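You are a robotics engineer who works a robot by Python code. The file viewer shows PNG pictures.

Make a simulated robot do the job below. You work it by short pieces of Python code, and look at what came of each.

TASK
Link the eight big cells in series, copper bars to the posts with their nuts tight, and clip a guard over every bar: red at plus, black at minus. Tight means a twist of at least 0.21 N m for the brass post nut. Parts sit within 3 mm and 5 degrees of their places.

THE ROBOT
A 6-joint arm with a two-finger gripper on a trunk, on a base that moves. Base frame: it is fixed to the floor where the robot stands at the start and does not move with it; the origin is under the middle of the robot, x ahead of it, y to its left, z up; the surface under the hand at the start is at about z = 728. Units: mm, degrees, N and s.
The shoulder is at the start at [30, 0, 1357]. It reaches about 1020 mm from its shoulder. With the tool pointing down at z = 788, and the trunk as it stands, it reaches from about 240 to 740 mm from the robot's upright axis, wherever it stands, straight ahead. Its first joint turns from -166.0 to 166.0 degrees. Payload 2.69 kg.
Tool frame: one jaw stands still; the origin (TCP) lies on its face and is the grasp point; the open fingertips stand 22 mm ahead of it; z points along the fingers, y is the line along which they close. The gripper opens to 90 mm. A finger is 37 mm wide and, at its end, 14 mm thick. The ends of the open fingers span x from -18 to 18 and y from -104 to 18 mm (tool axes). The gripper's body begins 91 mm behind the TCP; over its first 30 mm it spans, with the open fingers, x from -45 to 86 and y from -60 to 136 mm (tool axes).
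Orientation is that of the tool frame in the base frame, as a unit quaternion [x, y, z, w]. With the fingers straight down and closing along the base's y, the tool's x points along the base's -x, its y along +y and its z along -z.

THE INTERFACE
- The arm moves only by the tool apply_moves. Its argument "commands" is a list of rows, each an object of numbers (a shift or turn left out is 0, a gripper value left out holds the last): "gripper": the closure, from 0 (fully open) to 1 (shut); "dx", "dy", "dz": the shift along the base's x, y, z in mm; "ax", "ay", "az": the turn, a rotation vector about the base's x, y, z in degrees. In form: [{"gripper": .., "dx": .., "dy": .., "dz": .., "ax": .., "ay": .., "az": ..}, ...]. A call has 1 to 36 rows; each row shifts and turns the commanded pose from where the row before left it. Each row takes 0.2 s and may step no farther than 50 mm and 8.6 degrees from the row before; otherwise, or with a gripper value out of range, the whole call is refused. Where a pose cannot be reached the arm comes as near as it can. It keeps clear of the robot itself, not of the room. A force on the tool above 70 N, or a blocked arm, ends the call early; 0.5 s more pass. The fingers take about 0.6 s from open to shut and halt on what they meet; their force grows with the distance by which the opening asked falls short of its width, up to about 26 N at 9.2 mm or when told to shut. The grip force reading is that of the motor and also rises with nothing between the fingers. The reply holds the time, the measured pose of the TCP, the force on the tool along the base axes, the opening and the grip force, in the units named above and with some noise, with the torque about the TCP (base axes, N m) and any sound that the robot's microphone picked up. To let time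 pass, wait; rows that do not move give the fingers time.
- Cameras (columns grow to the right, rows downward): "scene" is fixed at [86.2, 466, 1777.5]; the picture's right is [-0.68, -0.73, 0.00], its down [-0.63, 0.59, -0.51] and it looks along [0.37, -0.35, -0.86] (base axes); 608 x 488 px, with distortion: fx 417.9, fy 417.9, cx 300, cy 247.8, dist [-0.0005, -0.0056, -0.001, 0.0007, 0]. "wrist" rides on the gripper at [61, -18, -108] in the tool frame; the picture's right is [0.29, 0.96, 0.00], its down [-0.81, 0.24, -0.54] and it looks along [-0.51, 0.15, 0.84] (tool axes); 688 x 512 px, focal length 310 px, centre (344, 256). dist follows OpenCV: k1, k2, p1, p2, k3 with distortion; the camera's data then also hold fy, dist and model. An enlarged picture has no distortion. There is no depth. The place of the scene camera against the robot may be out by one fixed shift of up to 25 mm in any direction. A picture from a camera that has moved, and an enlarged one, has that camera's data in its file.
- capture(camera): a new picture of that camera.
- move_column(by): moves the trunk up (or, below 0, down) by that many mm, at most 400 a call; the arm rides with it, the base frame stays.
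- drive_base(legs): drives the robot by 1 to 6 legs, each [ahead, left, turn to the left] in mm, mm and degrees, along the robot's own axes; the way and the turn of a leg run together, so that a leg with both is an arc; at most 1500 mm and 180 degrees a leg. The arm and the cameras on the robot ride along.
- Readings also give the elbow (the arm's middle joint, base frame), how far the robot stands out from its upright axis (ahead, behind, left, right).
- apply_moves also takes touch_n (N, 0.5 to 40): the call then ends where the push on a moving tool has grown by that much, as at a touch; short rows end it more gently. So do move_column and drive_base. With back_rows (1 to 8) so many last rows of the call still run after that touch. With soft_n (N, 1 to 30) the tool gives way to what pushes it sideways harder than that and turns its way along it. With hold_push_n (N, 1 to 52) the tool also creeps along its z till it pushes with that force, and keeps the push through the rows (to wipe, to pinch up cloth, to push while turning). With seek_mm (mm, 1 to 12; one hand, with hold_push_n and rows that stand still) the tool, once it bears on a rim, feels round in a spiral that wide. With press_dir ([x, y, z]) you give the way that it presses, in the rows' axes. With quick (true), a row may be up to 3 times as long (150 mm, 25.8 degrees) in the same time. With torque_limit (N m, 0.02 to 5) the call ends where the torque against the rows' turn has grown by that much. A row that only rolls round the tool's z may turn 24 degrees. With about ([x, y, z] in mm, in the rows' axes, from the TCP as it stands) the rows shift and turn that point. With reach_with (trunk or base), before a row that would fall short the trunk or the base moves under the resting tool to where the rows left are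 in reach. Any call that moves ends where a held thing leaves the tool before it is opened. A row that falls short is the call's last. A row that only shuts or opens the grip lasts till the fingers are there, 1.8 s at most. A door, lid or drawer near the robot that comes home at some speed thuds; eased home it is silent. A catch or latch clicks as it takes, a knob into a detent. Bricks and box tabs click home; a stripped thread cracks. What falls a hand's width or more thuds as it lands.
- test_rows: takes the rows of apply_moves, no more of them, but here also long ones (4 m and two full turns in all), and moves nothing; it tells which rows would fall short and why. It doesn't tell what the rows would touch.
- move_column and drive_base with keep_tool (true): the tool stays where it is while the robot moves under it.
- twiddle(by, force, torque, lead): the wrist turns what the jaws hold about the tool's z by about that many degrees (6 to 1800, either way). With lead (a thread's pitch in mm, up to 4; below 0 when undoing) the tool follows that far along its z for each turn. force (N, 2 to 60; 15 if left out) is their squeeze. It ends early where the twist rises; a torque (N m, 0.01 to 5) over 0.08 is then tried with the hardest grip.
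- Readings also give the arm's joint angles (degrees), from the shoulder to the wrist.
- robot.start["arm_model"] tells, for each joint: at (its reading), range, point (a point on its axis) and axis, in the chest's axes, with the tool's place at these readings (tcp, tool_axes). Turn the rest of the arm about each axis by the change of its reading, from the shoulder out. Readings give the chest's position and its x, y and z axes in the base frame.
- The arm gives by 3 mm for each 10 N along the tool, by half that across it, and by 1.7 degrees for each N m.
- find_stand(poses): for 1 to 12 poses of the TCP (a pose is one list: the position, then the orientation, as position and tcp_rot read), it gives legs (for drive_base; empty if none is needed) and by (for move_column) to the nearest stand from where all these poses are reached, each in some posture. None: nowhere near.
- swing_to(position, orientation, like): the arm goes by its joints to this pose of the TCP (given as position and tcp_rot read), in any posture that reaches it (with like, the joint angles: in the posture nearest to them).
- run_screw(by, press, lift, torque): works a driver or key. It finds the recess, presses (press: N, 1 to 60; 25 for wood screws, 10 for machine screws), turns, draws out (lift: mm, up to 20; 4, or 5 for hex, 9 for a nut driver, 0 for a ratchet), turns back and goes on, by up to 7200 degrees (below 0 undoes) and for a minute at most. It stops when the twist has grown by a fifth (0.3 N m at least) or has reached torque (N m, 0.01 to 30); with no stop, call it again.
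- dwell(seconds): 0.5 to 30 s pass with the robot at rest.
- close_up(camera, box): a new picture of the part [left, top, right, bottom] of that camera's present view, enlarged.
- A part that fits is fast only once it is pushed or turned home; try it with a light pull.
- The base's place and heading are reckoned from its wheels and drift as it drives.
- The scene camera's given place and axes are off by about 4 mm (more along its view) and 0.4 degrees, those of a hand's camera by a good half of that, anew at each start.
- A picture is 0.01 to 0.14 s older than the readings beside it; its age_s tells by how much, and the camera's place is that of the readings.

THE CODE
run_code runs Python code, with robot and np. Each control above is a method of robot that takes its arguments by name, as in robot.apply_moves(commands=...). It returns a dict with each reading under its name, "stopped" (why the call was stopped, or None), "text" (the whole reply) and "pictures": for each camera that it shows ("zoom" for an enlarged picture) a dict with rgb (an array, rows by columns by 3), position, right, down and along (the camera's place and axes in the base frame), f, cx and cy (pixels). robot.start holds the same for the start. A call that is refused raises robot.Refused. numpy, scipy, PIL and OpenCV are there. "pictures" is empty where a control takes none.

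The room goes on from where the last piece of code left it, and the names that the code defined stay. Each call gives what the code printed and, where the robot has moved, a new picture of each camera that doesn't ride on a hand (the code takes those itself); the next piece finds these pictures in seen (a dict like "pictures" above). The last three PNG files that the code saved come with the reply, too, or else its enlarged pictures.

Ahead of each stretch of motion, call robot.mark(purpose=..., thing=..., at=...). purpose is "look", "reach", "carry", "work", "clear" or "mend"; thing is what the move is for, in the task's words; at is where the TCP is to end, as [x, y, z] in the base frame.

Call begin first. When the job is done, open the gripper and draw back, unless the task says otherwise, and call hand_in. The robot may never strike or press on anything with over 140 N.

Request:
begin()

```text
The code runs in /workdir/runs/start0.
t: 0.0
position: [438.5, -212.8, 1204.9]
tcp_rot: [0.0, 1.0, 0.001, -0.002]
wrist_force: [0.0, 0.4, -0.5]
wrist_torque: [0.02, -0.01, 0.04]
grip_width: 89.9
gripper_force: 0.0
joint angles: [27.6, 22.8, 0.0, 118.9, 0.0, 38.2, -27.6]
elbow: [203.2, -88.0, 1715.1]
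trunk travel left (down, up): [-425.0, 115.0]
robot x, y, heading: [-1.2, 0.1, -0.1]
stands out: [500.0, 270.0, 270.0, 320.0]
chest position: [2.9, -0.6, 1355.9]
chest axes: [[1.0, 0.0, -0.0024], [0.0, 1.0, 0.0011], [0.0024, -0.0011, 1.0]]
at 0 s; pictures: scene
```

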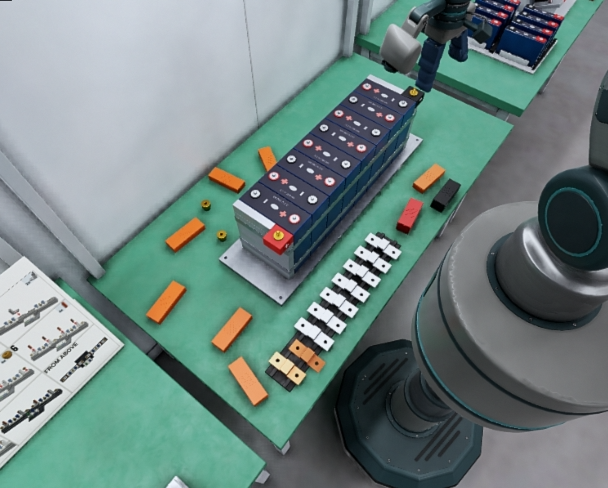

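```python
print({k:v for k,v in robot.start.items() if k not in('pictures','text')})
from PIL import Image
import os
def save(p,name):
    Image.fromarray(p['rgb']).save(name)
for k,p in robot.start['pictures'].items():
    print(k,{a:b for a,b in p.items() if a!='rgb'})
Z={}
for n,b in dict(pack=[215,60,435,310],bars=[215,220,435,420],left=[130,130,310,330],sheet=[0,240,150,480]).items():
    r=robot.close_up(camera='scene',box=b)
    p=r['pictures']['zoom']; Z[n]=p; save(p,n+'.png'); print(n,p['rgb'].shape,{a:b for a,b in p.items() if a!='rgb'})
r=robot.capture(camera='wrist'); W0=r['pictures']['wrist']; save(W0,'w0.png'); print(os.getcwd())
```

```text
{'stopped': None, 't': 0.0, 'position': [438.5, -212.8, 1204.9], 'tcp_rot': [0.0, 1.0, 0.001, -0.002], 'wrist_force': [0.0, 0.4, -0.5], 'wrist_torque': [0.02, -0.01, 0.04], 'grip_width': 89.9, 'gripper_force': 0.0, 'joint angles': [27.6, 22.8, 0.0, 118.9, 0.0, 38.2, -27.6], 'elbow': [203.2, -88.0, 1715.1], 'trunk travel left (down, up)': [-425.0, 115.0], 'robot x, y, heading': [-1.2, 0.1, -0.1], 'stands out': [500.0, 270.0, 270.0, 320.0], 'chest position': [2.9, -0.6, 1355.9], 'chest axes': [[1.0, 0.0, -0.0024], [0.0, 1.0, 0.0011], [0.0024, -0.0011, 1.0]], 'arm_model': {'at': [27.56, 22.84, 0.0, 118.91, 0.05, 38.18, -27.6], 'range': [[-164.0, 164.0], [-84.0, 118.0], [0.0, 0.0], [2.0, 147.0], [-164.0, 164.0], [-115.0, 115.0], [-172.0, 172.0]], 'point': [[27.1, 1.3, -172.4], [26.7, 1.5, 0.7], [68.3, -20.2, 113.0], [197.7, -87.8, 359.7], [291.1, -136.6, 290.4], [431.4, -209.7, 90.9], [431.6, -209.8, 20.9]], 'axis': [[0.0024, -0.0011, -1.0], [0.4627, 0.8865, 0.0002], [0.0, 0.0, 0.0], [0.4627, 0.8865, 0.0002], [0.5508, -0.2873, -0.7836], [0.4633, 0.8862, 0.0007], [0.0039, -0.0013, -1.0]], 'slides': [False, False, False, False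, False, False, False], 'tcp': [432.3, -210.0, -147.1], 'tool_axes': [[-1.0, -0.0001, -0.0039], [-0.0001, 1.0, -0.0013], [0.0039, -0.0013, -1.0]]}}
scene {'position': array([  86.2,  466. , 1777.5]), 'right': array([-0.6817, -0.7316,  0.    ]), 'down': array([-0.63  ,  0.5871, -0.5083]), 'along': array([ 0.3719, -0.3465, -0.8612]), 'f': 417.9, 'cx': 300.0, 'cy': 247.8, 'fy': 417.9, 'dist': array([-0.0005, -0.0056, -0.001 ,  0.0007,  0.    ]), 'model': 'radial', 'age_s': 0.019}
wrist {'position': array([ 376.5, -231.3, 1314.2]), 'right': array([-0.2902,  0.957 ,  0.0012]), 'down': array([0.8087, 0.2445, 0.5351]), 'along': array([ 0.5117,  0.1563, -0.8448]), 'f': 310.0, 'cx': 344.0, 'cy': 256.0, 'age_s': 0.028}
pack (486, 608, 3) {'position': array([  86.2,  466. , 1777.5]), 'right': array([-0.6817, -0.7316,  0.    ]), 'down': array([-0.63  ,  0.5871, -0.5083]), 'along': array([ 0.3719, -0.3465, -0.8612]), 'f': 813.4, 'cx': 255.4, 'cy': 365.1, 'age_s': 0.019}
bars (486, 608, 3) {'position': array([  86.2,  466. , 1777.5]), 'right': array([-0.6817, -0.7316,  0.    ]), 'down': array([-0.63  ,  0.5871, -0.5083]), 'along': array([ 0.3719, -0.3465, -0.8612]), 'f': 1014.7, 'cx': 243.3, 'cy': 67.3, 'age_s': 0.019}
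left (486, 608, 3) {'position': array([  86.2,  466. , 1777.5]), 'right': array([-0.6817, -0.7316,  0.    ]), 'down': array([-0.63  ,  0.5871, -0.5083]), 'along': array([ 0.3719, -0.3465, -0.8612]), 'f': 1015.6, 'cx': 498.6, 'cy': 286.1, 'age_s': 0.019}
sheet (486, 608, 3) {'position': array([  86.2,  466. , 1777.5]), 'right': array([-0.6817, -0.7316,  0.    ]), 'down': array([-0.63  ,  0.5871, -0.5083]), 'along': array([ 0.3719, -0.3465, -0.8612]), 'f': 840.6, 'cx': 624.5, 'cy': 15.5, 'age_s': 0.019}
/workdir/runs/start0
at 0 s; pictures: left.png, sheet.png, w0.png
```

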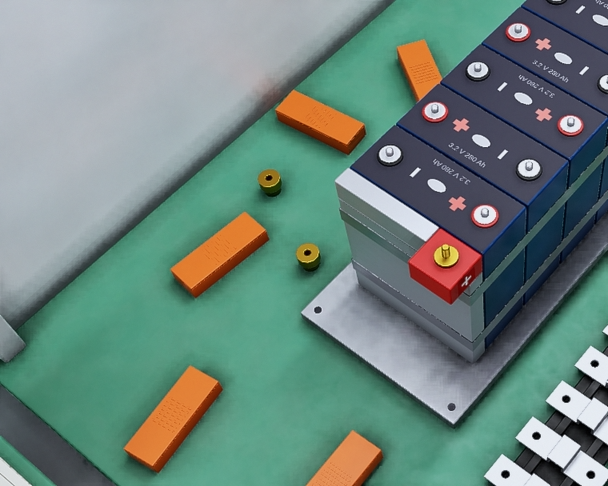

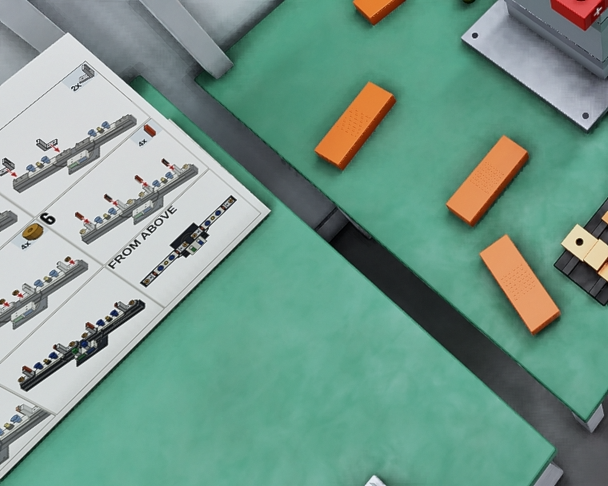

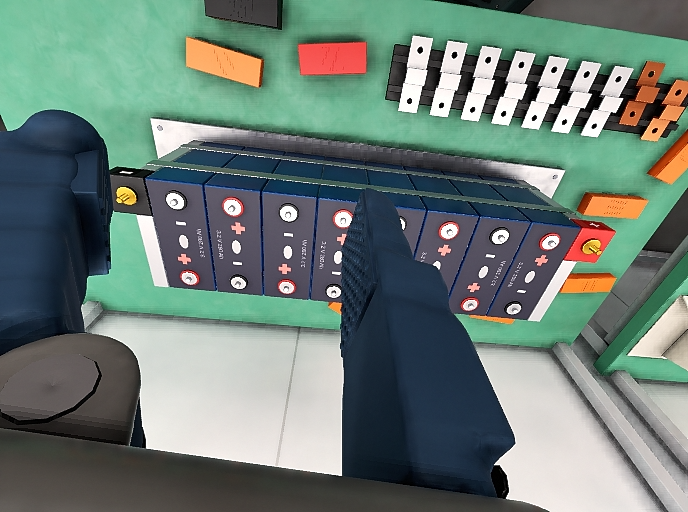

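View /workdir/runs/start0/pack.png

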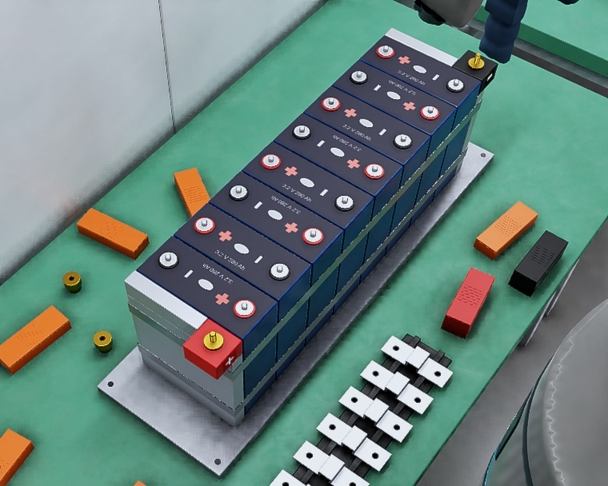

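View /workdir/runs/start0/bars.png

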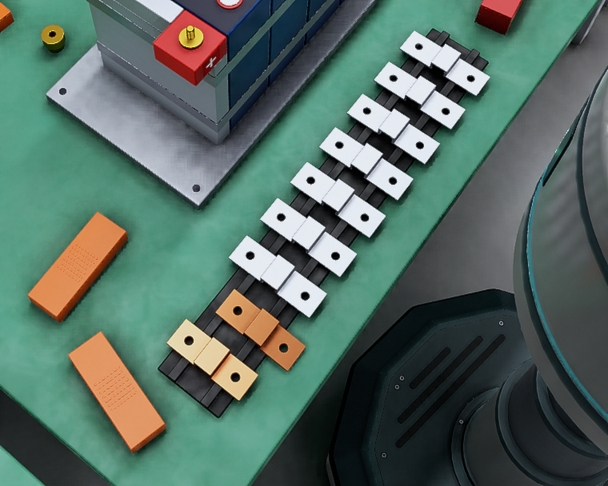

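```python
def zoom(cam,box,name=None):
    r=robot.close_up(camera=cam,box=box); p=r['pictures']['zoom']
    if name: save(p,name+'.png'); Z[name]=p
    return p
zoom('scene',[255,325,340,395],'a');zoom('scene',[235,190,325,262],'b');zoom('scene',[385,155,475,240],'c')
```

```text
at 0 s; pictures: a.png, b.png, c.png
```

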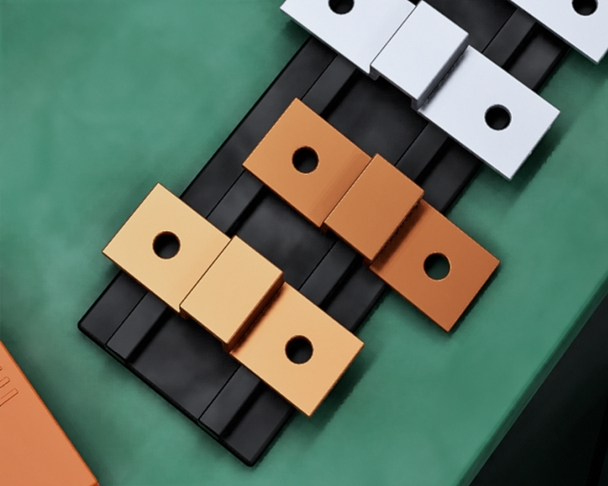

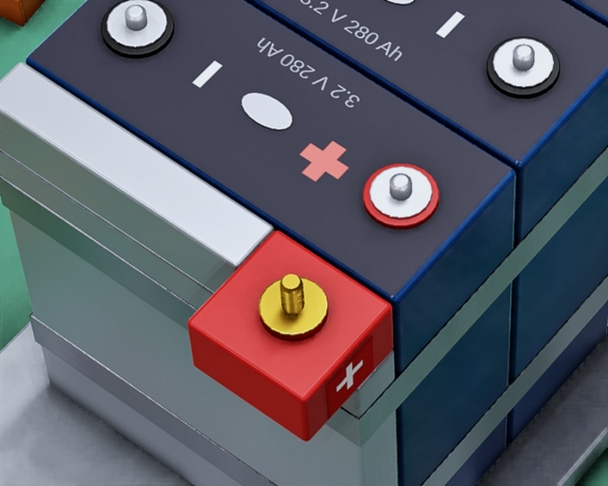

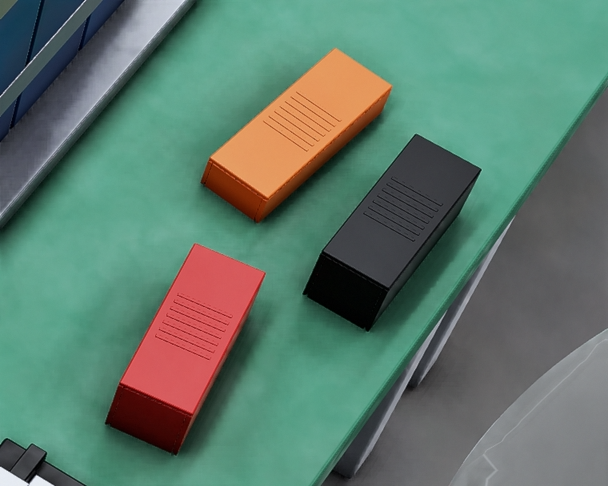

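```python
zoom('wrist',[380,20,688,170],'d');zoom('wrist',[100,150,340,320],'e');zoom('wrist',[400,180,640,340],'f')
```

```text
at 0 s; pictures: d.png, e.png, f.png
```

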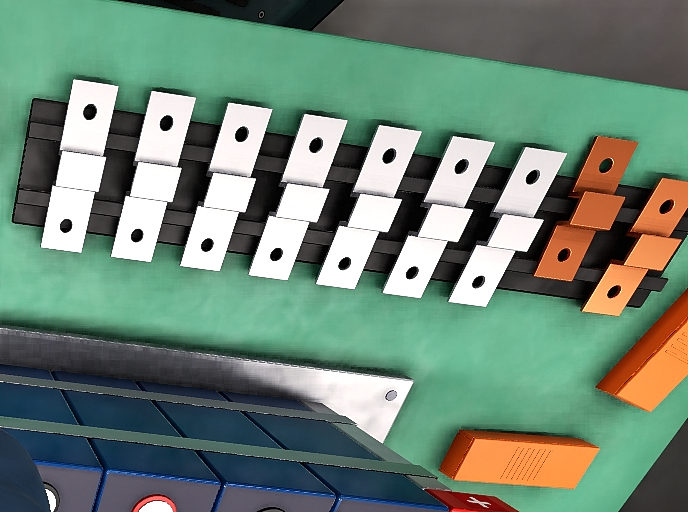

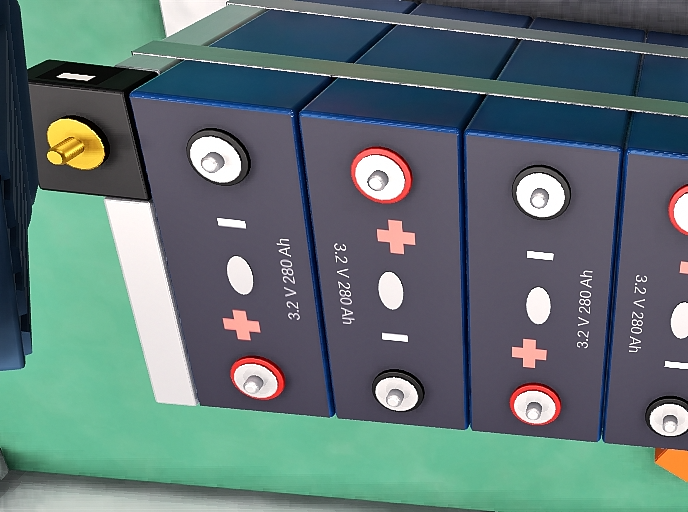

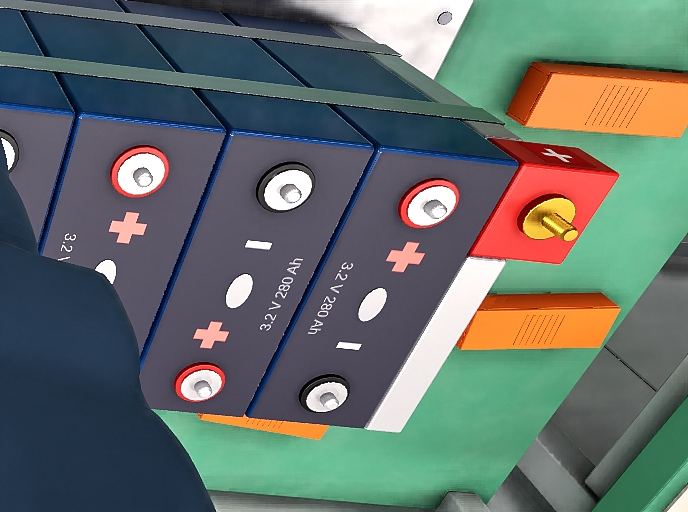

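```python
zoom('scene',[175,180,250,250],'g');zoom('scene',[195,135,295,205],'h');zoom('scene',[340,65,440,140],'i')
```

```text
at 0 s; pictures: g.png, h.png, i.png
```

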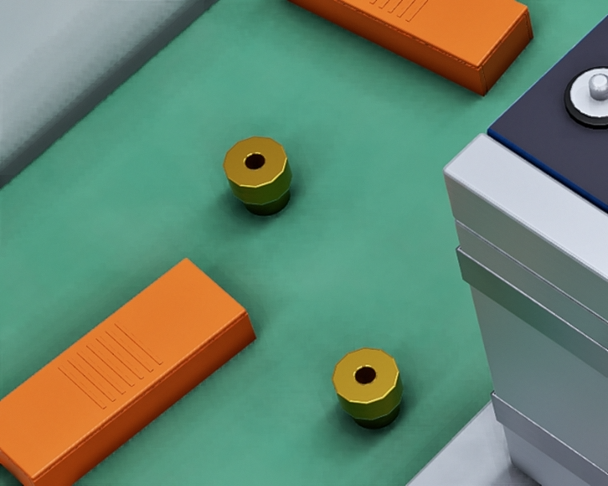

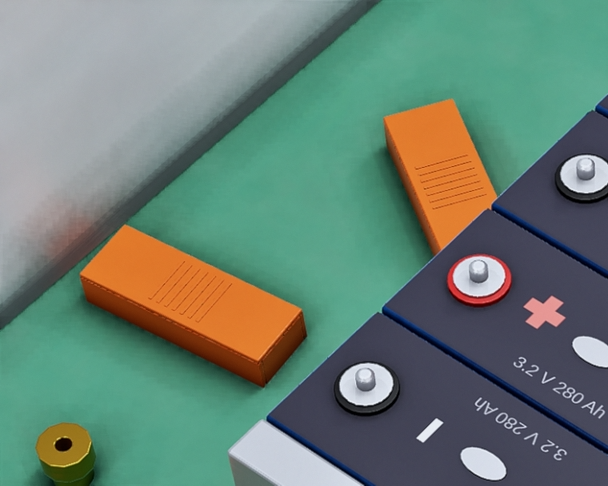

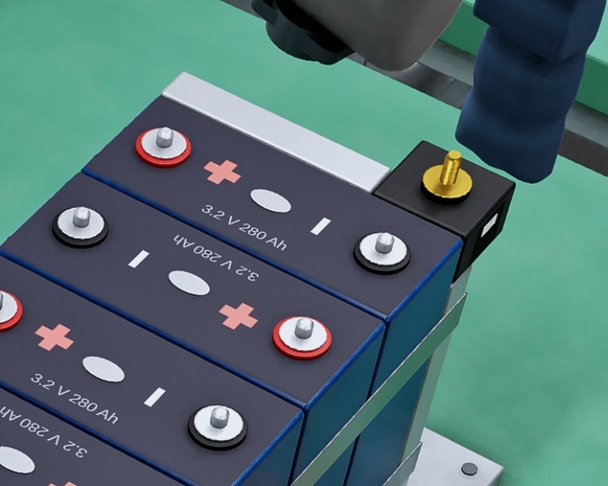

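```python
zoom('scene',[370,0,500,105],'j');zoom('wrist',[0,90,480,500],'k');zoom('wrist',[170,0,400,110],'l')
```

```text
at 0 s; pictures: j.png, k.png, l.png
```

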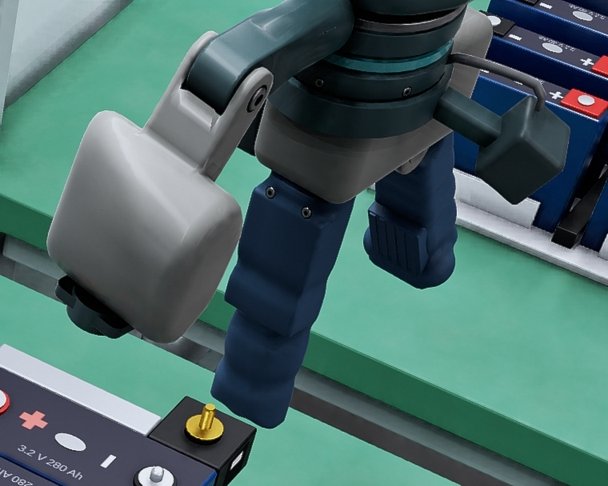

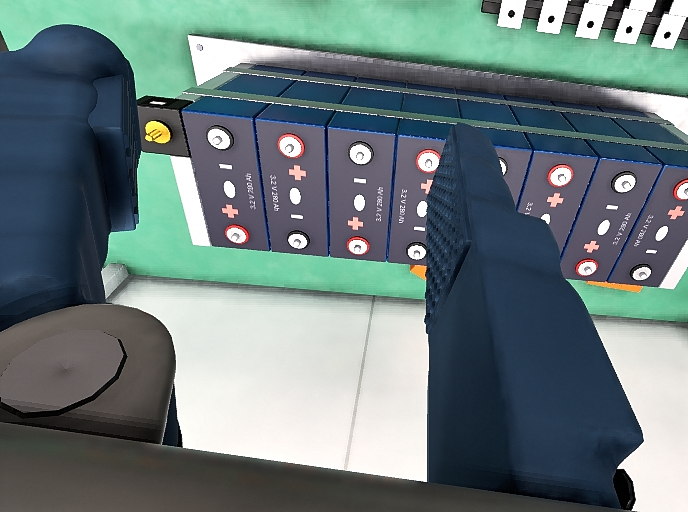

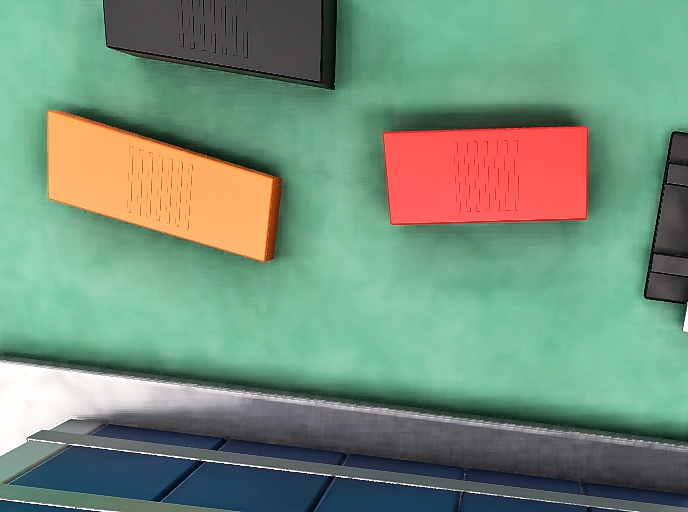

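```python
import cv2, numpy as np
from scipy.spatial.transform import Rotation as Rot
from scipy.optimize import least_squares
np.set_printoptions(precision=2,suppress=True,linewidth=160)
def ray(p,u,v):
    x=(u-p['cx'])/p['f']; y=(v-p['cy'])/p.get('fy',p['f'])
    if 'dist' in p and p['dist'] is not None:
        q=cv2.undistortPoints(np.array([[[x,y]]],float),np.eye(3),np.array(p['dist'],float))[0,0]; x,y=q
    d=np.array(p['right'])*x+np.array(p['down'])*y+np.array(p['along'])
    return np.array(p['position'],float),d/np.linalg.norm(d)
def onz(p,u,v,z):
    o,d=ray(p,u,v); return o+d*(z-o[2])/d[2]
def proj(p,X):
    X=np.atleast_2d(np.array(X,float))-p['position']
    z=X@p['along']; x=X@p['right']/z; y=X@p['down']/z
    if 'dist' in p and p['dist'] is not None:
        k1,k2,p1,p2,k3=p['dist']; r2=x*x+y*y; g=1+k1*r2+k2*r2*r2+k3*r2**3
        x,y=x*g+2*p1*x*y+p2*(r2+2*x*x), y*g+p1*(r2+2*y*y)+2*p2*x*y
    return np.stack([p['cx']+p['f']*x,p['cy']+p.get('fy',p['f'])*y],1).squeeze()
def tri(rs):
    A=np.zeros((3,3));b=np.zeros(3)
    for o,d in rs:
        M=np.eye(3)-np.outer(d,d);A+=M;b+=M@o
    X=np.linalg.solve(A,b)
    return X,[np.linalg.norm(np.cross(X-o,d)) for o,d in rs]
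S0=robot.start['pictures']['scene']
pairs={'minus post':(('i',447,182),('e',77,143)),'c8-':(('i',382,250),('e',218,158)),'c8+':(('i',163,146),('e',257,378)),
'c7+':(('i',302,336),('e',381,175)),'c7-':(('i',80,225),('e',398,392)),
'plus post':(('b',293,306),('f',548,217)),'c1+':(('b',401,192),('f',429,205)),'c1-':(('b',136,24),('f',325,395)),'c2-':(('b',523,63),('f',286,188)),
'cu1a':(('a',304,159),('d',563,254)),'cu1b':(('a',436,266),('d',606,165)),'cu2a':(('a',166,245),('d',614,292)),'cu2b':(('a',299,349),('d',666,207)),
'ag7b':(('a',497,117),('d',533,177))}
for k,(a,b) in pairs.items():
    X,e=tri([ray(Z[a[0]],*a[1:]),ray(Z[b[0]],*b[1:])]); print(k,X,np.round(e,1))
print(proj(Z['j'],[[438.5,-212.8,1183],[438.5,-310,1183]]))
print(proj(Z['k'],[[438.5-18,-212.8,1183],[438.5+18,-212.8,1183],[438.5-18,-303,1183],[438.5+18,-303,1183]]))
```

```text
minus post [ 571.97 -423.33  991.38] [5.2 5.2]
c8- [ 567.17 -374.43  983.87] [5.5 5.5]
c8+ [ 689.59 -363.16  971.  ] [8. 8.]
c7+ [ 559.97 -313.36  976.08] [5.7 5.7]
c7- [ 680.08 -296.75  968.99] [7.9 7.9]
plus post [490.14 150.37 958.11] [7.8 7.8]
c1+ [499.97  91.74 958.86] [7.2 7.2]
c1- [618.39 113.61 958.38] [8.8 8.8]
c2- [510.79  22.22 960.21] [7.2 7.2]
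cu1a [315.32 254.12 750.73] [6.1 6.1]
cu1b [257.48 244.57 743.52] [5.1 5.1]
cu2a [325.73 311.36 751.67] [6. 6.]
cu2b [267.74 301.23 750.8 ] [5.4 5.4]
ag7b [279.94 193.02 752.94] [4.7 4.7]
[[244.45 444.96]
 [374.41 349.82]]
[[443.18 121.78]
 [415.41 204.83]
 [171.18  42.02]
 [176.27 143.85]]
at 0 s; pictures: none, as the robot has not moved
```

```python
def zoom_at(cam,u,v,k=6):
    Wd,Hd=(608,488) if cam=='scene' else (688,512)
    w,h=Wd/k,Hd/k
    l=min(max(u-w/2,0),Wd-w); t=min(max(v-h/2,0),Hd-h)
    return zoom(cam,[int(round(l)),int(round(t)),int(round(l+w)),int(round(t+h))])
def mosaic(ims,name,cols=4,size=None):
    if size: ims=[cv2.resize(i,size,interpolation=cv2.INTER_AREA) for i in ims]
    h=max(i.shape[0] for i in ims); w=max(i.shape[1] for i in ims)
    rows=(len(ims)+cols-1)//cols
    M=np.zeros((rows*h,cols*w,3),np.uint8)
    for n,i in enumerate(ims): M[n//cols*h:n//cols*h+i.shape[0],n%cols*w:n%cols*w+i.shape[1]]=i
    Image.fromarray(M).save(name+'.png')
# tile both views at high zoom and keep them
def tiles(cam,box,k=4):
    Wd,Hd=(608,488) if cam=='scene' else (688,512)
    w,h=int(Wd/k),int(Hd/k); out=[]
    xs=np.linspace(box[0],max(box[0],box[2]-w),max(1,int(np.ceil((box[2]-box[0]-w)/(w*0.6)))+1))
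    ys=np.linspace(box[1],max(box[1],box[3]-h),max(1,int(np.ceil((box[3]-box[1]-h)/(h*0.6)))+1))
    for y in ys:
        for x in xs: out.append(zoom(cam,[int(x),int(y),int(x)+w,int(y)+h]))
    return out
import time
t0=time.time()
TS0=tiles('scene',[135,60,480,415],5); print(len(TS0),time.time()-t0)
TW0=tiles('wrist',[90,0,688,340],4); print(len(TW0),time.time()-t0)
def best(T,X):
    bs=None
    for p in T:
        uv=np.atleast_2d(proj(p,X)); h,w=p['rgb'].shape[:2]
        m=min(uv[:,0].min(),uv[:,1].min(),w-uv[:,0].max(),h-uv[:,1].max())
        if bs is None or m>bs[0]: bs=(m,p)
    return bs[1],bs[0]
print(TS0[0]['f'],TW0[0]['f'])
mosaic([TS0[10]['rgb'],TW0[12]['rgb']],'m',2)
```

```text
30 23.865577220916748
24 40.820971727371216
2095.4 1240.0
at 0 s; pictures: m.png
```

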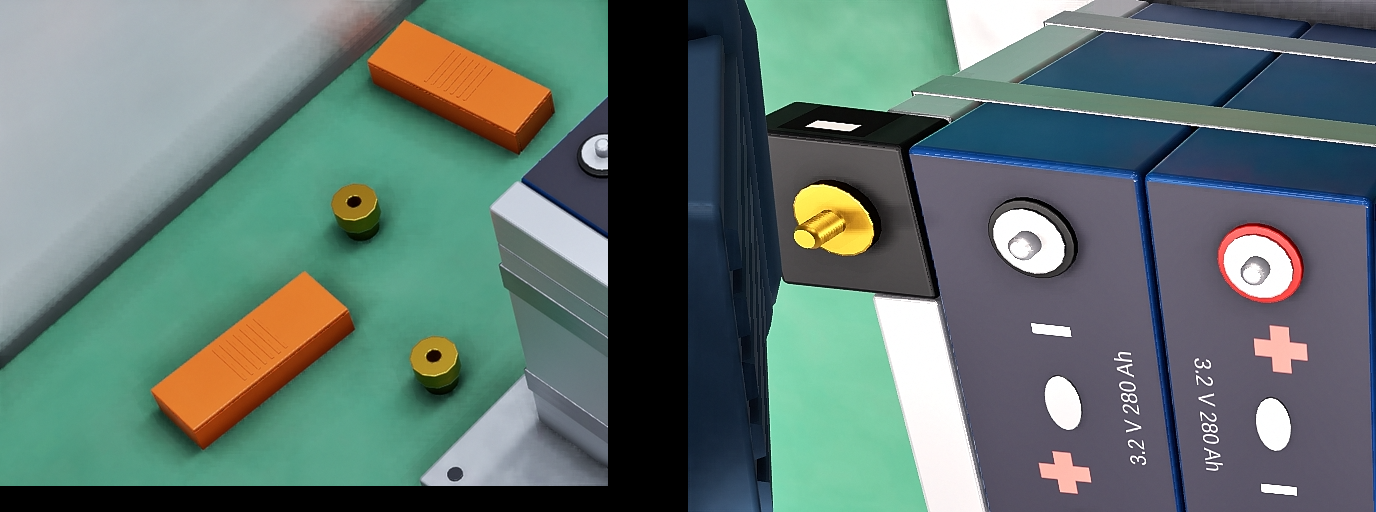

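```python
from scipy.ndimage import map_coordinates, gaussian_filter
def fit_circle(p,X,r,z=None,feat='bright',span=2.0,sign=-1,n=72,it=2,fixr=False,dbg=None,sector=None):
    """edge of a level circle about X (radius r) in picture p; sign=-1: feature falls outward"""
    im=p['rgb'].astype(float)
    if feat=='bright': F=im.min(2)
    elif feat=='gray': F=im.mean(2)
    elif feat=='yellow': F=(im[...,0]+im[...,1])/2-im[...,2]
    else: F=feat(im)
    F=gaussian_filter(F,0.8)
    X=np.array(X,float).copy()
    if z is not None: X[2]=z
    for k in range(it):
        a=np.linspace(0,2*np.pi,n,endpoint=False) if sector is None else np.radians(np.linspace(sector[0],sector[1],n))
        s=np.linspace(-span,span,61)
        P=X+(r+s)[None,:,None]*np.stack([np.cos(a),np.sin(a),0*a],1)[:,None,:]
        uv=proj(p,P.reshape(-1,3)); V=map_coordinates(F,[uv[:,1],uv[:,0]],order=1,mode='nearest').reshape(n,-1)
        G=sign*np.gradient(gaussian_filter(V,(0,1.5)),axis=1)
        j=G[:,2:-2].argmax(1)+2; g=G[np.arange(n),j]
        gm,gp=G[np.arange(n),j-1],G[np.arange(n),j+1]; dj=np.clip(0.5*(gm-gp)/np.minimum(gm-2*g+gp,-1e-9),-1,1)
        rr=r+s[j]+dj*(s[1]-s[0]); E=X[:2]+rr[:,None]*np.stack([np.cos(a),np.sin(a)],1)
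        ok=g>0.3*np.median(g)
        f=lambda q:np.linalg.norm(E[ok]-q[:2],axis=1)-(r if fixr else q[2])
        q=least_squares(f,[X[0],X[1],r],loss='cauchy',f_scale=0.15).x
        X[:2]=q[:2]
        if not fixr: r=q[2]
        res=np.median(abs(f(q))); span=max(span*0.6,0.8)
    if dbg is not None:
        I=p['rgb'].copy(); uv=proj(p,np.c_[E,np.full(n,X[2])])
        for u,v in uv: cv2.circle(I,(int(round(u)),int(round(v))),1,(0,255,0),-1)
        c=proj(p,X); h=int(max(np.ptp(uv[:,0]),np.ptp(uv[:,1]))*0.9)
        dbg.append(cv2.resize(cv2.getRectSubPix(I,(2*h,2*h),(float(c[0]),float(c[1]))),(160,160)))
    return X,r,res
# rough pixels in the start pictures
sc={'1n':(294,218),'1f':(255,194),'2n':(312,198),'2f':(273,176),'3n':(329,181),'3f':(291,159),'4n':(346,164),'4f':(307,143),'5n':(361,148),'5f':(323,128),'6n':(376,132),'6f':(338,114),'7n':(390,117),'7f':(353,100),'8n':(403,103),'8f':(367,87)}
wr={'1n':(549,242),'1f':(513,309),'2n':(499,236),'2f':(470,304),'3n':(449,231),'5n':(343,218),'5f':(334,292),'6n':(288,213),'6f':(286,287),'7n':(233,207),'7f':(238,282),'8n':(176,201),'8f':(189,278)}
obs=[]; dbg=[]
for nm,d,P0,T in(('s',sc,S0,TS0),('w',wr,W0,TW0)):
    for k,(u,v) in d.items():
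        X=onz(P0,u,v,950); p,m=best(T,X)
        X,r,res=fit_circle(p,X,10.5,span=5,it=4,dbg=dbg); print(nm,k,X,round(r,2),round(res,2)); obs.append((nm,k,p,proj(p,X)))
mosaic(dbg,'m',8)
```

```text
s 1n [513.08  87.15 950.  ] 10.89 0.07
s 1f [635.13 107.24 950.  ] 10.97 0.06
s 2n [524.76  15.61 950.  ] 10.94 0.05
s 2f [646.93  35.61 950.  ] 10.95 0.05
s 3n [536.55 -56.1  950.  ] 10.9 0.07
s 3f [658.61 -35.89 950.  ] 10.98 0.05
s 4n [ 548.19 -127.63  950.  ] 10.94 0.05
s 4f [ 670.3  -107.41  950.  ] 10.95 0.07
s 5n [ 559.89 -199.22  950.  ] 10.9 0.07
s 5f [ 681.96 -179.03  950.  ] 11.01 0.07
s 6n [ 571.64 -270.81  950.  ] 10.96 0.07
s 6f [ 693.69 -250.59  950.  ] 10.96 0.08
s 7n [ 583.41 -342.41  950.  ] 10.92 0.09
s 7f [ 705.38 -322.1   950.  ] 11.01 0.08
s 8n [ 594.99 -414.03  950.  ] 11.03 0.1
s 8f [ 717.11 -393.7   950.  ] 11.02 0.1
w 1n [495.47  97.46 950.  ] 10.64 0.05
w 1f [614.46 118.52 950.  ] 10.76 0.09
w 2n [507.71  27.82 950.  ] 10.69 0.05
w 2f [626.66  48.79 950.  ] 10.75 0.07
w 3n [519.91 -41.88 950.  ] 10.63 0.04
w 5n [ 544.34 -181.05  950.  ] 10.64 0.05
w 5f [ 663.14 -160.1   950.  ] 10.73 0.05
w 6n [ 556.52 -250.55  950.  ] 10.66 0.05
w 6f [ 675.25 -229.66  950.  ] 10.71 0.06
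w 7n [ 568.67 -320.02  950.  ] 10.64 0.05
w 7f [ 687.43 -299.16  950.  ] 10.72 0.05
w 8n [ 580.84 -389.44  950.  ] 10.67 0.06
w 8f [ 699.54 -368.59  950.  ] 10.7 0.05
at 0 s; pictures: m.png
```

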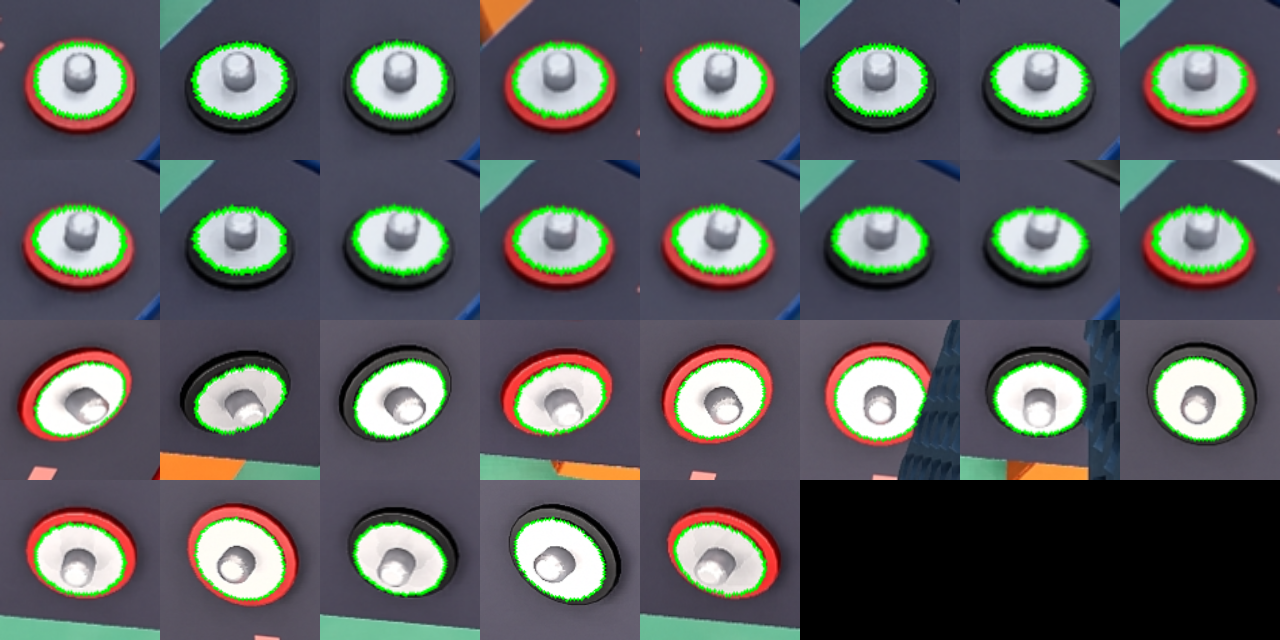

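```python
def corr(p,dt,dr):
    q=dict(p); R=Rot.from_rotvec(np.radians(dr)).as_matrix()
    q['position']=np.array(p['position'])+dt
    for k in('right','down','along'): q[k]=R@np.array(p[k])
    return q
def term(pk,k):
    x,y,z,yaw,pit,wid=pk[:6]; c,s=np.cos(np.radians(yaw)),np.sin(np.radians(yaw))
    a=(-wid/2 if k[1]=='n' else wid/2); b=(4.5-int(k[0]))*pit
    return np.array([x+c*a-s*b,y+s*a+c*b,z])
def f(q):
    r=[]
    for nm,k,p,uv in obs:
        pp=corr(p,q[6:9],q[9:12]) if nm=='s' else corr(p,np.zeros(3),q[12:15])
        r+=list((proj(pp,term(q,k))-uv)/0.3)
    r+=list(q[9:12]/0.4)+list(q[12:15]/0.25)+[(q[4]-72)/0.01]
    return np.array(r)
s=least_squares(f,[600,-140,943,10,72,123]+[0]*9); q=s.x; print(q,np.std(s.fun))
SC=(q[6:9].copy(),q[9:12].copy()); WC0=(np.zeros(3),q[12:15].copy()); PK=q[:6].copy()
cs=lambda p:corr(p,*SC); cw=lambda p:corr(p,*WC0)
TS=[cs(p) for p in TS0]; TW=[cw(p) for p in TW0]
hs=[(369,240),(395,254),(360,253),(385,267),(349,266),(374,281),(338,280),(363,296),(326,294),(352,310),(314,309),(340,325),(301,324),(327,342),(296,348),(317,363),(278,360),(297,375)]
b=Z['bars']
hb=[(418,46),(471,78),(393,78),(445,111),(366,111),(420,145),(339,145),(393,181),(311,180),(366,217),(281,217),(336,256),(250,255),(305,296),(237,310),(284,348),(189,340),(235,377)]
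hw=[(66,226),(90,112),(137,235),(166,123),(207,245),(241,134),(276,254),(315,145),(344,263),(389,156),(412,272),(461,166),(478,282),(533,177),(563,254),(606,165),(614,292),(666,207)]
dbg=[];HOLES=[]
for a,w in zip(hb,hw):
    X,e=tri([ray(cs(b),*a),ray(cw(Z['d']),*w)])
    rs=[];rad=[]
    for T in(TS,TW):
        p,m=best(T,X); Y,r,res=fit_circle(p,X,4.5,feat='gray',sign=1,span=3,it=3,dbg=dbg); rs.append(ray(p,*proj(p,Y))); rad.append(r)
    X,e=tri(rs); HOLES.append(X); print(X,np.round(e,2),np.round(rad,2))
HOLES=np.array(HOLES)
for i in range(9):
    d=HOLES[2*i]-HOLES[2*i+1]; print(i,(HOLES[2*i]+HOLES[2*i+1])/2,np.linalg.norm(d).round(2),np.degrees(np.arctan2(d[1],d[0])).round(2))
mosaic(dbg,'m',9)
```

```text
[ 602.13 -135.37  942.57    9.79   72.    122.97  -16.26    8.49  -14.33    0.02   -0.12    0.5    -0.1     0.03   -0.2 ] 0.25252239523660364
[ 400.7  -109.25  734.01] [0.04 0.04] [4.7  4.79]
[ 329.76 -121.48  734.09] [0.03 0.03] [4.68 4.75]
[391.34 -55.05 734.05] [0.04 0.04] [4.7  4.79]
[320.41 -67.29 734.17] [0.06 0.06] [4.69 4.77]
[381.98  -0.82 734.12] [0.05 0.05] [4.71 4.8 ]
[311.07 -13.07 734.19] [0.08 0.08] [4.72 4.76]
[372.65  53.36 734.15] [0.07 0.07] [4.72 4.82]
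[301.69  41.16 734.08] [0.06 0.06] [4.73 4.79]
[363.27 107.6  734.03] [0.09 0.09] [4.71 4.79]
[292.36  95.34 734.13] [0.1 0.1] [4.72 4.77]
[353.92 161.79 734.12] [0.11 0.11] [4.73 4.73]
[283.01 149.53 734.15] [0.08 0.08] [4.73 4.75]
[344.58 215.96 734.12] [0.1 0.1] [4.76 4.75]
[273.6  203.76 734.06] [0.05 0.05] [4.7  4.71]
[309.55 265.91 733.26] [0.05 0.05] [4.78 4.7 ]
[250.87 255.77 725.86] [0.1 0.1] [4.74 4.7 ]
[319.95 323.35 734.05] [0.05 0.05] [4.81 4.77]
[260.84 313.13 734.1 ] [0.08 0.08] [4.79 4.74]
0 [ 365.23 -115.37  734.05] 71.99 9.78
1 [355.88 -61.17 734.11] 71.97 9.79
2 [346.53  -6.94 734.16] 71.96 9.8
3 [337.17  47.26 734.12] 72.0 9.75
4 [327.82 101.47 734.08] 71.96 9.81
5 [318.46 155.66 734.13] 71.96 9.81
6 [309.09 209.86 734.09] 72.03 9.75
7 [280.21 260.84 729.56] 60.01 9.8
8 [290.4  318.24 734.07] 59.98 9.81
at 0 s; pictures: m.png
```

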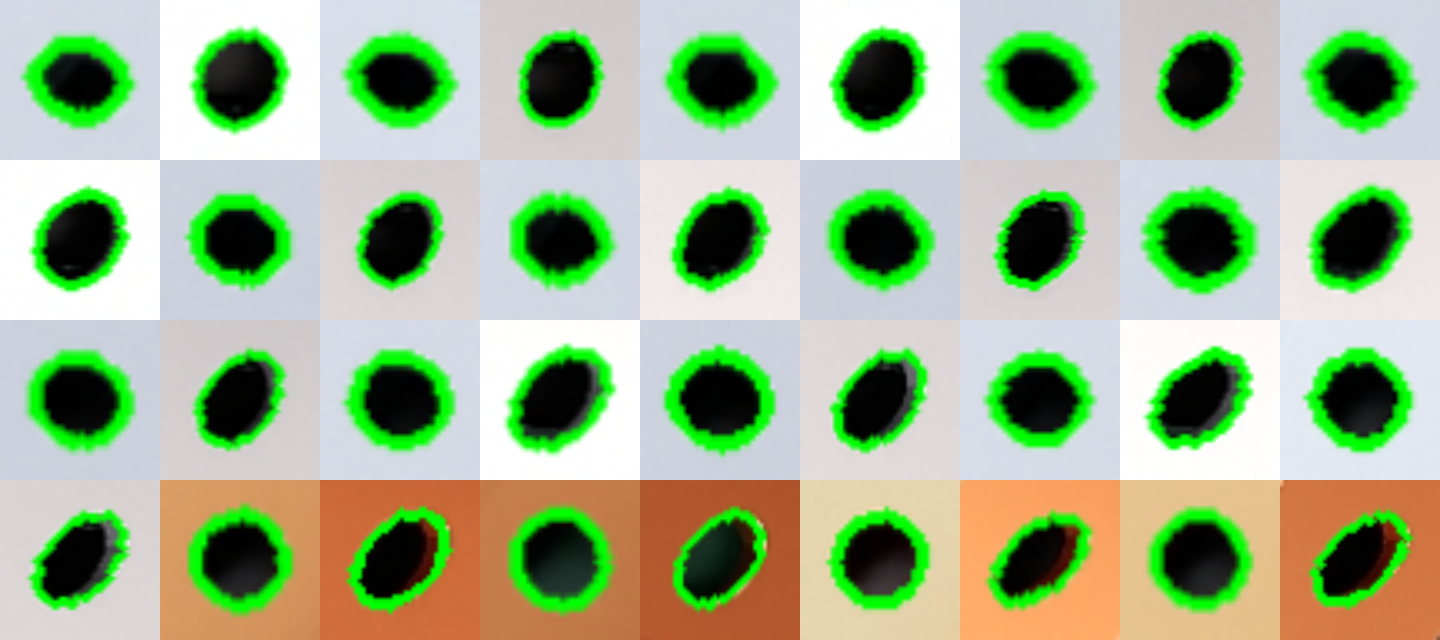

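```python
def loc(X,c,yaw):
    R=Rot.from_euler('z',yaw,degrees=True).as_matrix(); return (np.array(X)-c)@R
a=cs(Z['a']); c8=(HOLES[16]+HOLES[17])/2
for uv in[(158,183),(103,252),(364,347),(311,416)]: print('plate',loc(onz(a,*uv,734.1),c8,9.8))
for z in(740,742,744,746):
    print(z,[loc(onz(a,*uv,z),c8,9.8)[:2] for uv in[(236,236),(181,306),(284,275),(228,347)]])
c=cs(Z['c']); l=cw(Z['l'])
for nm,A,B in(('orange',[(336,48),(392,84),(266,198),(210,157)],[(49,199),(49,110),(275,178),(266,261)]),('red',[(195,243),(266,271),(191,414),(120,383)],[(390,224),(384,132),(587,126),(586,219)])):
    P=[]
    for u,w in zip(A,B):
        X,e=tri([ray(c,*u),ray(l,*w)]); P.append(X); print(nm,X,np.round(e,2))
    print([np.linalg.norm(P[i]-P[i-1]).round(1) for i in range(4)])
for u,w in(((323,251),(321,78)),((416,134),(106,46)),((304,294),(334,89)),((258,223),(281,178)),((202,183),(272,261))):
    print(tri([ray(c,*u),ray(l,*w)]))
# posts
for nm,A,B in(('plus base',('b',293,306),('f',548,217)),('plus top',('b',291,281),('f',571,235)),('minus base',('i',447,182),('e',77,143)),('minus top',('i',454,155),('e',55,157)),('stud 1n top',('b',400,181),('f',437,211)),('8n top',('i',383,239),('e',209,163))):
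    X,e=tri([ray(cs(Z[A[0]]),*A[1:]),ray(cw(Z[B[0]]),*B[1:])]); print(nm,X,loc(X,PK[:3],PK[3]),np.round(e,2))
mosaic([best(TS,c8)[0]['rgb'],best(TW,HOLES[15])[0]['rgb'],best(TW,HOLES[0])[0]['rgb'],best(TS,HOLES[0])[0]['rgb']],'m',2)
```

```text
plate [ 46.27 -15.45   0.03]
plate [45.97 15.76  0.03]
plate [-47.67 -14.56   0.03]
plate [-47.4   15.33   0.03]
740 [array([ 10.93, -16.45]), array([10.82, 14.58]), array([-11.06, -16.01]), array([-11.05,  15.55])]
742 [array([ 10.53, -16.04]), array([10.43, 14.93]), array([-11.41, -15.61]), array([-11.4,  15.9])]
744 [array([ 10.14, -15.64]), array([10.03, 15.27]), array([-11.76, -15.2 ]), array([-11.75,  16.24])]
746 [array([  9.75, -15.23]), array([ 9.64, 15.62]), array([-12.11, -14.79]), array([-12.1 ,  16.59])]
orange [ 455.45 -467.44  741.45] [0.68 0.68]
orange [ 416.15 -466.92  744.41] [0.04 0.04]
orange [ 412.8  -354.03  742.52] [0.36 0.36]
orange [ 451.64 -353.    743.25] [0.14 0.14]
[np.float64(114.5), np.float64(39.4), np.float64(113.0), np.float64(38.9)]
red [ 414.44 -290.83  757.3 ] [0.13 0.13]
red [ 376.7  -301.79  760.1 ] [0.08 0.08]
red [ 345.88 -206.27  757.28] [0.36 0.36]
red [ 382.99 -194.18  757.12] [0.29 0.29]
[np.float64(101.6), np.float64(39.4), np.float64(100.4), np.float64(39.0)]
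(array([ 364.8 , -335.41,  758.62]), [np.float64(0.46011984973280673), np.float64(0.46011984973274445)])
(array([ 381.48, -436.52,  756.71]), [np.float64(0.1319823175315341), np.float64(0.131982317531825)])
(array([ 365.78, -335.85,  719.69]), [np.float64(0.42521599914922137), np.float64(0.4252159991492169)])
(array([ 413.  , -356.15,  718.91]), [np.float64(0.023898445621558573), np.float64(0.023898445621507666)])
(array([ 453.07, -355.45,  718.1 ]), [np.float64(1.11060087543329), np.float64(1.1106008754332066)])
plus base [488.18 161.57 941.77] [-61.79 311.99  -0.8 ] [0.2 0.2]
plus top [488.24 161.63 957.91] [-61.72 312.04  15.34] [0.01 0.01]
minus base [ 594.08 -452.92  942.12] [ -61.94 -311.55   -0.44] [0.01 0.01]
minus top [ 594.78 -453.56  956.91] [ -61.36 -312.3    14.35] [0.04 0.04]
stud 1n top [498.79 102.18 947.94] [-61.44 251.66   5.37] [0.26 0.26]
8n top [ 585.87 -395.63  945.55] [ -60.28 -253.7     2.98] [0.57 0.57]
at 0 s; pictures: m.png
```

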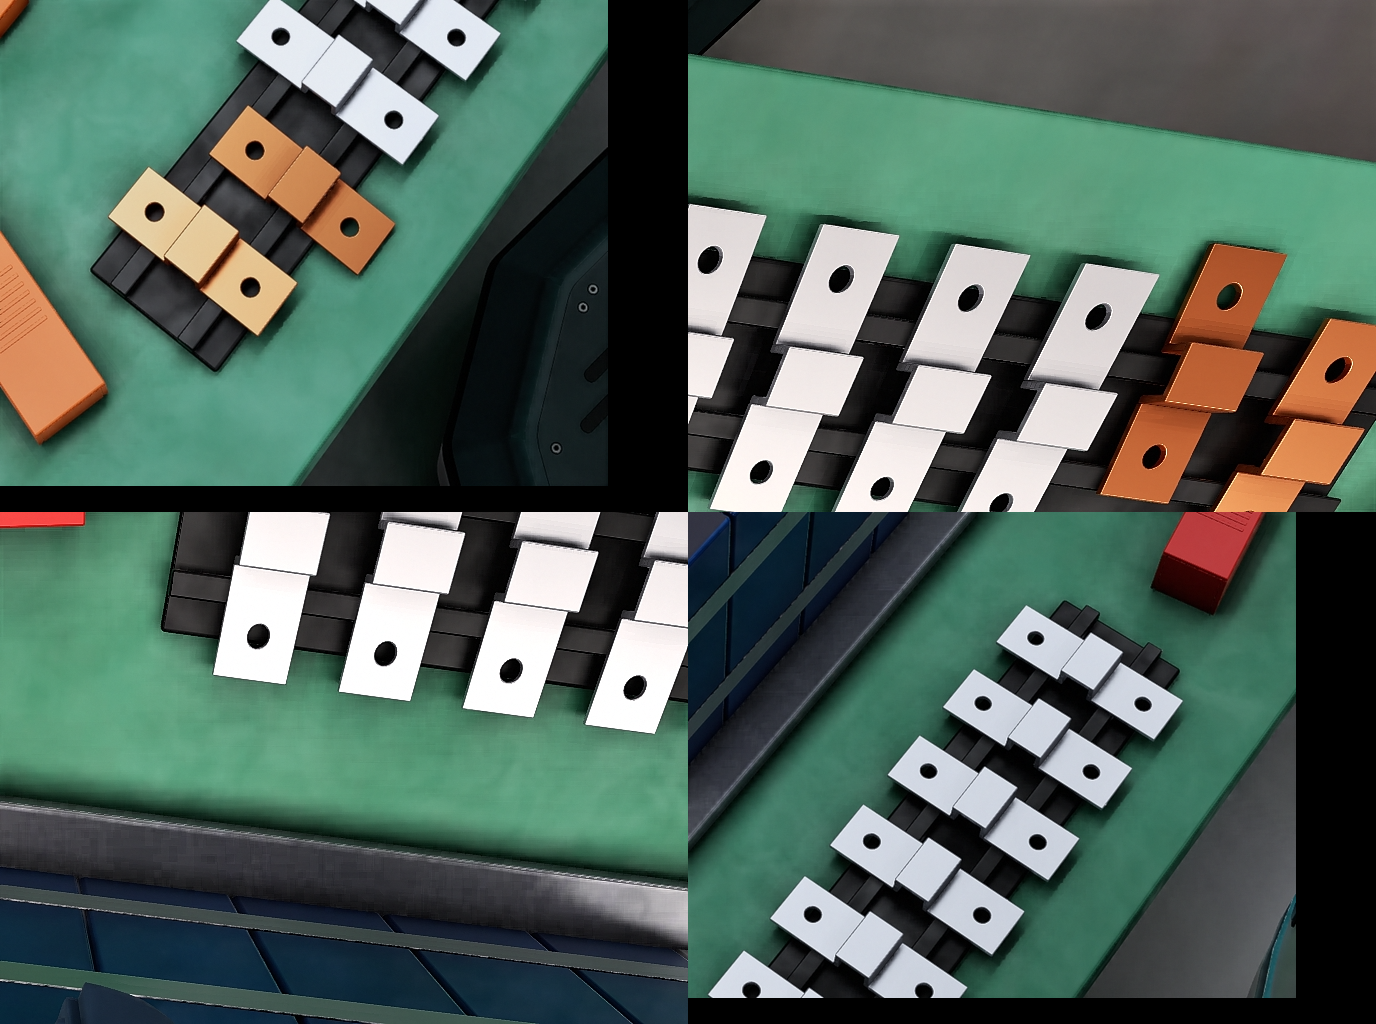

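```python
S0c=cs(S0)
G0={'o1':(428,177),'o2':(268,158),'o3':(226,177),'o4':(185,232),'o5':(166,300),'o6':(231,327),'o7':(247,379)}
GP={k:onz(S0c,*v,743) for k,v in G0.items()}
GP['red']=onz(S0c,410,212,758);GP['black']=onz(S0c,446,192,758)
g=cs(Z['g']); NUT=[onz(g,255,161,742),onz(g,365,375,742)]
for k,v in GP.items(): print(k,v,np.hypot(*v[:2]).round(),loc(v,PK[:3],PK[3]))
for v in NUT: print('nut',v,np.hypot(*v[:2]).round(),loc(v,PK[:3],PK[3]))
R0=Rot.from_quat([0,1,0,0])
def RY(psi): return Rot.from_euler('z',psi,degrees=True)*R0
def pose(P,psi): return [float(x) for x in P]+[float(x) for x in RY(psi).as_quat()]
def pw(x,y,z=0): return PK[:3]+Rot.from_euler('z',PK[3],degrees=True).apply([x,y,z])
print(robot.find_stand(poses=[pose(pw(76.5,-216,22),-80),pose(pw(76.5,-216,100),-80),pose(pw(-46,-312,100),-80),pose([365,-100,754],10),pose([277,276,754],10),pose(pw(76.5,216,100),-80)])['text'])
for k,v in GP.items(): print(k,robot.find_stand(poses=[pose([v[0],v[1],748],0)])['text'])
for v in NUT: print(robot.find_stand(poses=[pose([v[0],v[1],748],0)])['text'])
for i in range(4):
    r=robot.capture(camera='wrist'); p=r['pictures']['wrist']; print(r.keys() if i==0 else '',p['position'],p['right'].tolist(),p['along'].tolist())
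```

```text
o1 [ 435.15 -403.67  743.  ] 594.0 [-210.18 -235.99 -199.57]
o2 [836.96 -84.26 743.  ] 841.0 [ 240.1    10.43 -199.57]
o3 [865.71  64.87 743.  ] 868.0 [ 293.8   152.5  -199.57]
o4 [781.66 278.25 743.  ] 830.0 [ 247.25  377.06 -199.57]
o5 [637.78 437.69 743.  ] 774.0 [ 132.59  558.66 -199.57]
o6 [462.33 356.55 743.  ] 584.0 [ -54.1   508.54 -199.57]
o7 [333.06 408.2  743.  ] 527.0 [-172.7   581.41 -199.57]
red [ 381.52 -246.92  758.  ] 454.0 [-236.37  -72.41 -184.57]
black [ 355.79 -384.52  758.  ] 524.0 [-285.13 -203.62 -184.57]
nut [826.71 172.86 742.  ] 845.0 [ 273.73  265.55 -200.57]
nut [705.49 204.37 742.  ] 734.0 [ 159.63  317.22 -200.57]
legs: [[150.0, -75.0, 0.0]]
by: 0.0
o1 legs: []
by: -100.0
o2 legs: [[150.0, -75.0, 0.0]]
by: -100.0
o3 legs: [[150.0, 75.0, 0.0]]
by: -100.0
o4 legs: [[150.0, 75.0, 0.0]]
by: -100.0
o5 legs: [[150.0, 75.0, 0.0]]
by: -100.0
o6 legs: []
by: -100.0
o7 legs: []
by: 0.0
red legs: []
by: 0.0
black legs: []
by: 0.0
legs: [[150.0, 75.0, 0.0]]
by: -100.0
legs: [[150.0, 0.0, 0.0]]
by: -100.0
dict_keys(['stopped', 'text', 'taken', 'pictures']) [ 376.5 -231.3 1314.2] [-0.2902, 0.957, 0.0012] [0.5117, 0.1563, -0.8448]
 [ 376.5 -231.3 1314.2] [-0.2902, 0.957, 0.0012] [0.5117, 0.1563, -0.8448]
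 [ 376.5 -231.3 1314.2] [-0.2902, 0.957, 0.0012] [0.5117, 0.1563, -0.8448]
 [ 376.5 -231.3 1314.2] [-0.2902, 0.957, 0.0012] [0.5117, 0.1563, -0.8448]
at 0 s; pictures: scene
```

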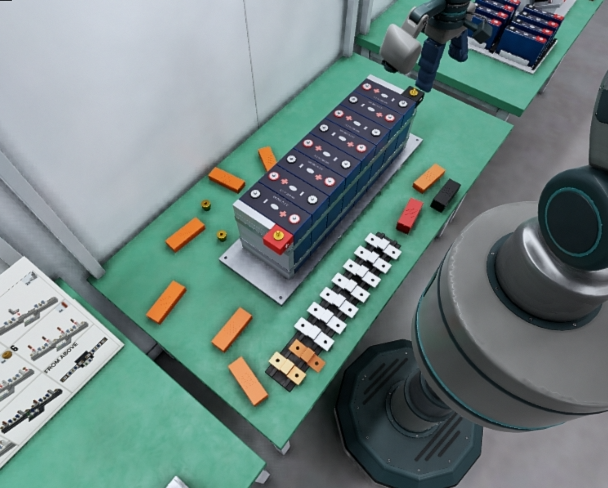

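```python
p=zoom('scene',[300,170,608,488]); I=p['rgb'].copy(); p=cs(p)
def draw(I,p,P,col=(0,255,0),closed=False):
    uv=np.atleast_2d(proj(p,P)); cv2.polylines(I,[np.round(uv*16).astype(np.int32)],closed,col,1,cv2.LINE_AA,4)
def circ(c,r,n=60):
    a=np.linspace(0,2*np.pi,n); return np.array(c)+r*np.stack([np.cos(a),np.sin(a),0*a],1)
draw(I,p,circ([0,0,1130],185));draw(I,p,circ([0,0,1000],185),(255,255,0));draw(I,p,circ([0,0,100],270),(255,0,0));draw(I,p,circ([0,0,400],70),(255,0,255))
Image.fromarray(cv2.resize(I,None,fx=1.8,fy=1.8)).save('m.png')
for uv in[(280,448),(512,125),(356,54),(92,283)]: print(onz(S0c,*uv,720),loc(onz(S0c,*uv,720),PK[:3],PK[3]))
print(loc([0,0,0],PK[:3],PK[3]))
```

```text
[168.95 447.89 720.  ] [-327.67  648.44 -222.57]
[ 393.09 -825.67  720.  ] [-323.4  -644.69 -222.57]
[1038.52 -712.54  720.  ] [ 331.87 -642.98 -222.57]
[832.31 560.09 720.  ] [ 345.1   646.19 -222.57]
[-570.34  235.81 -942.57]
at 0 s; pictures: m.png
```

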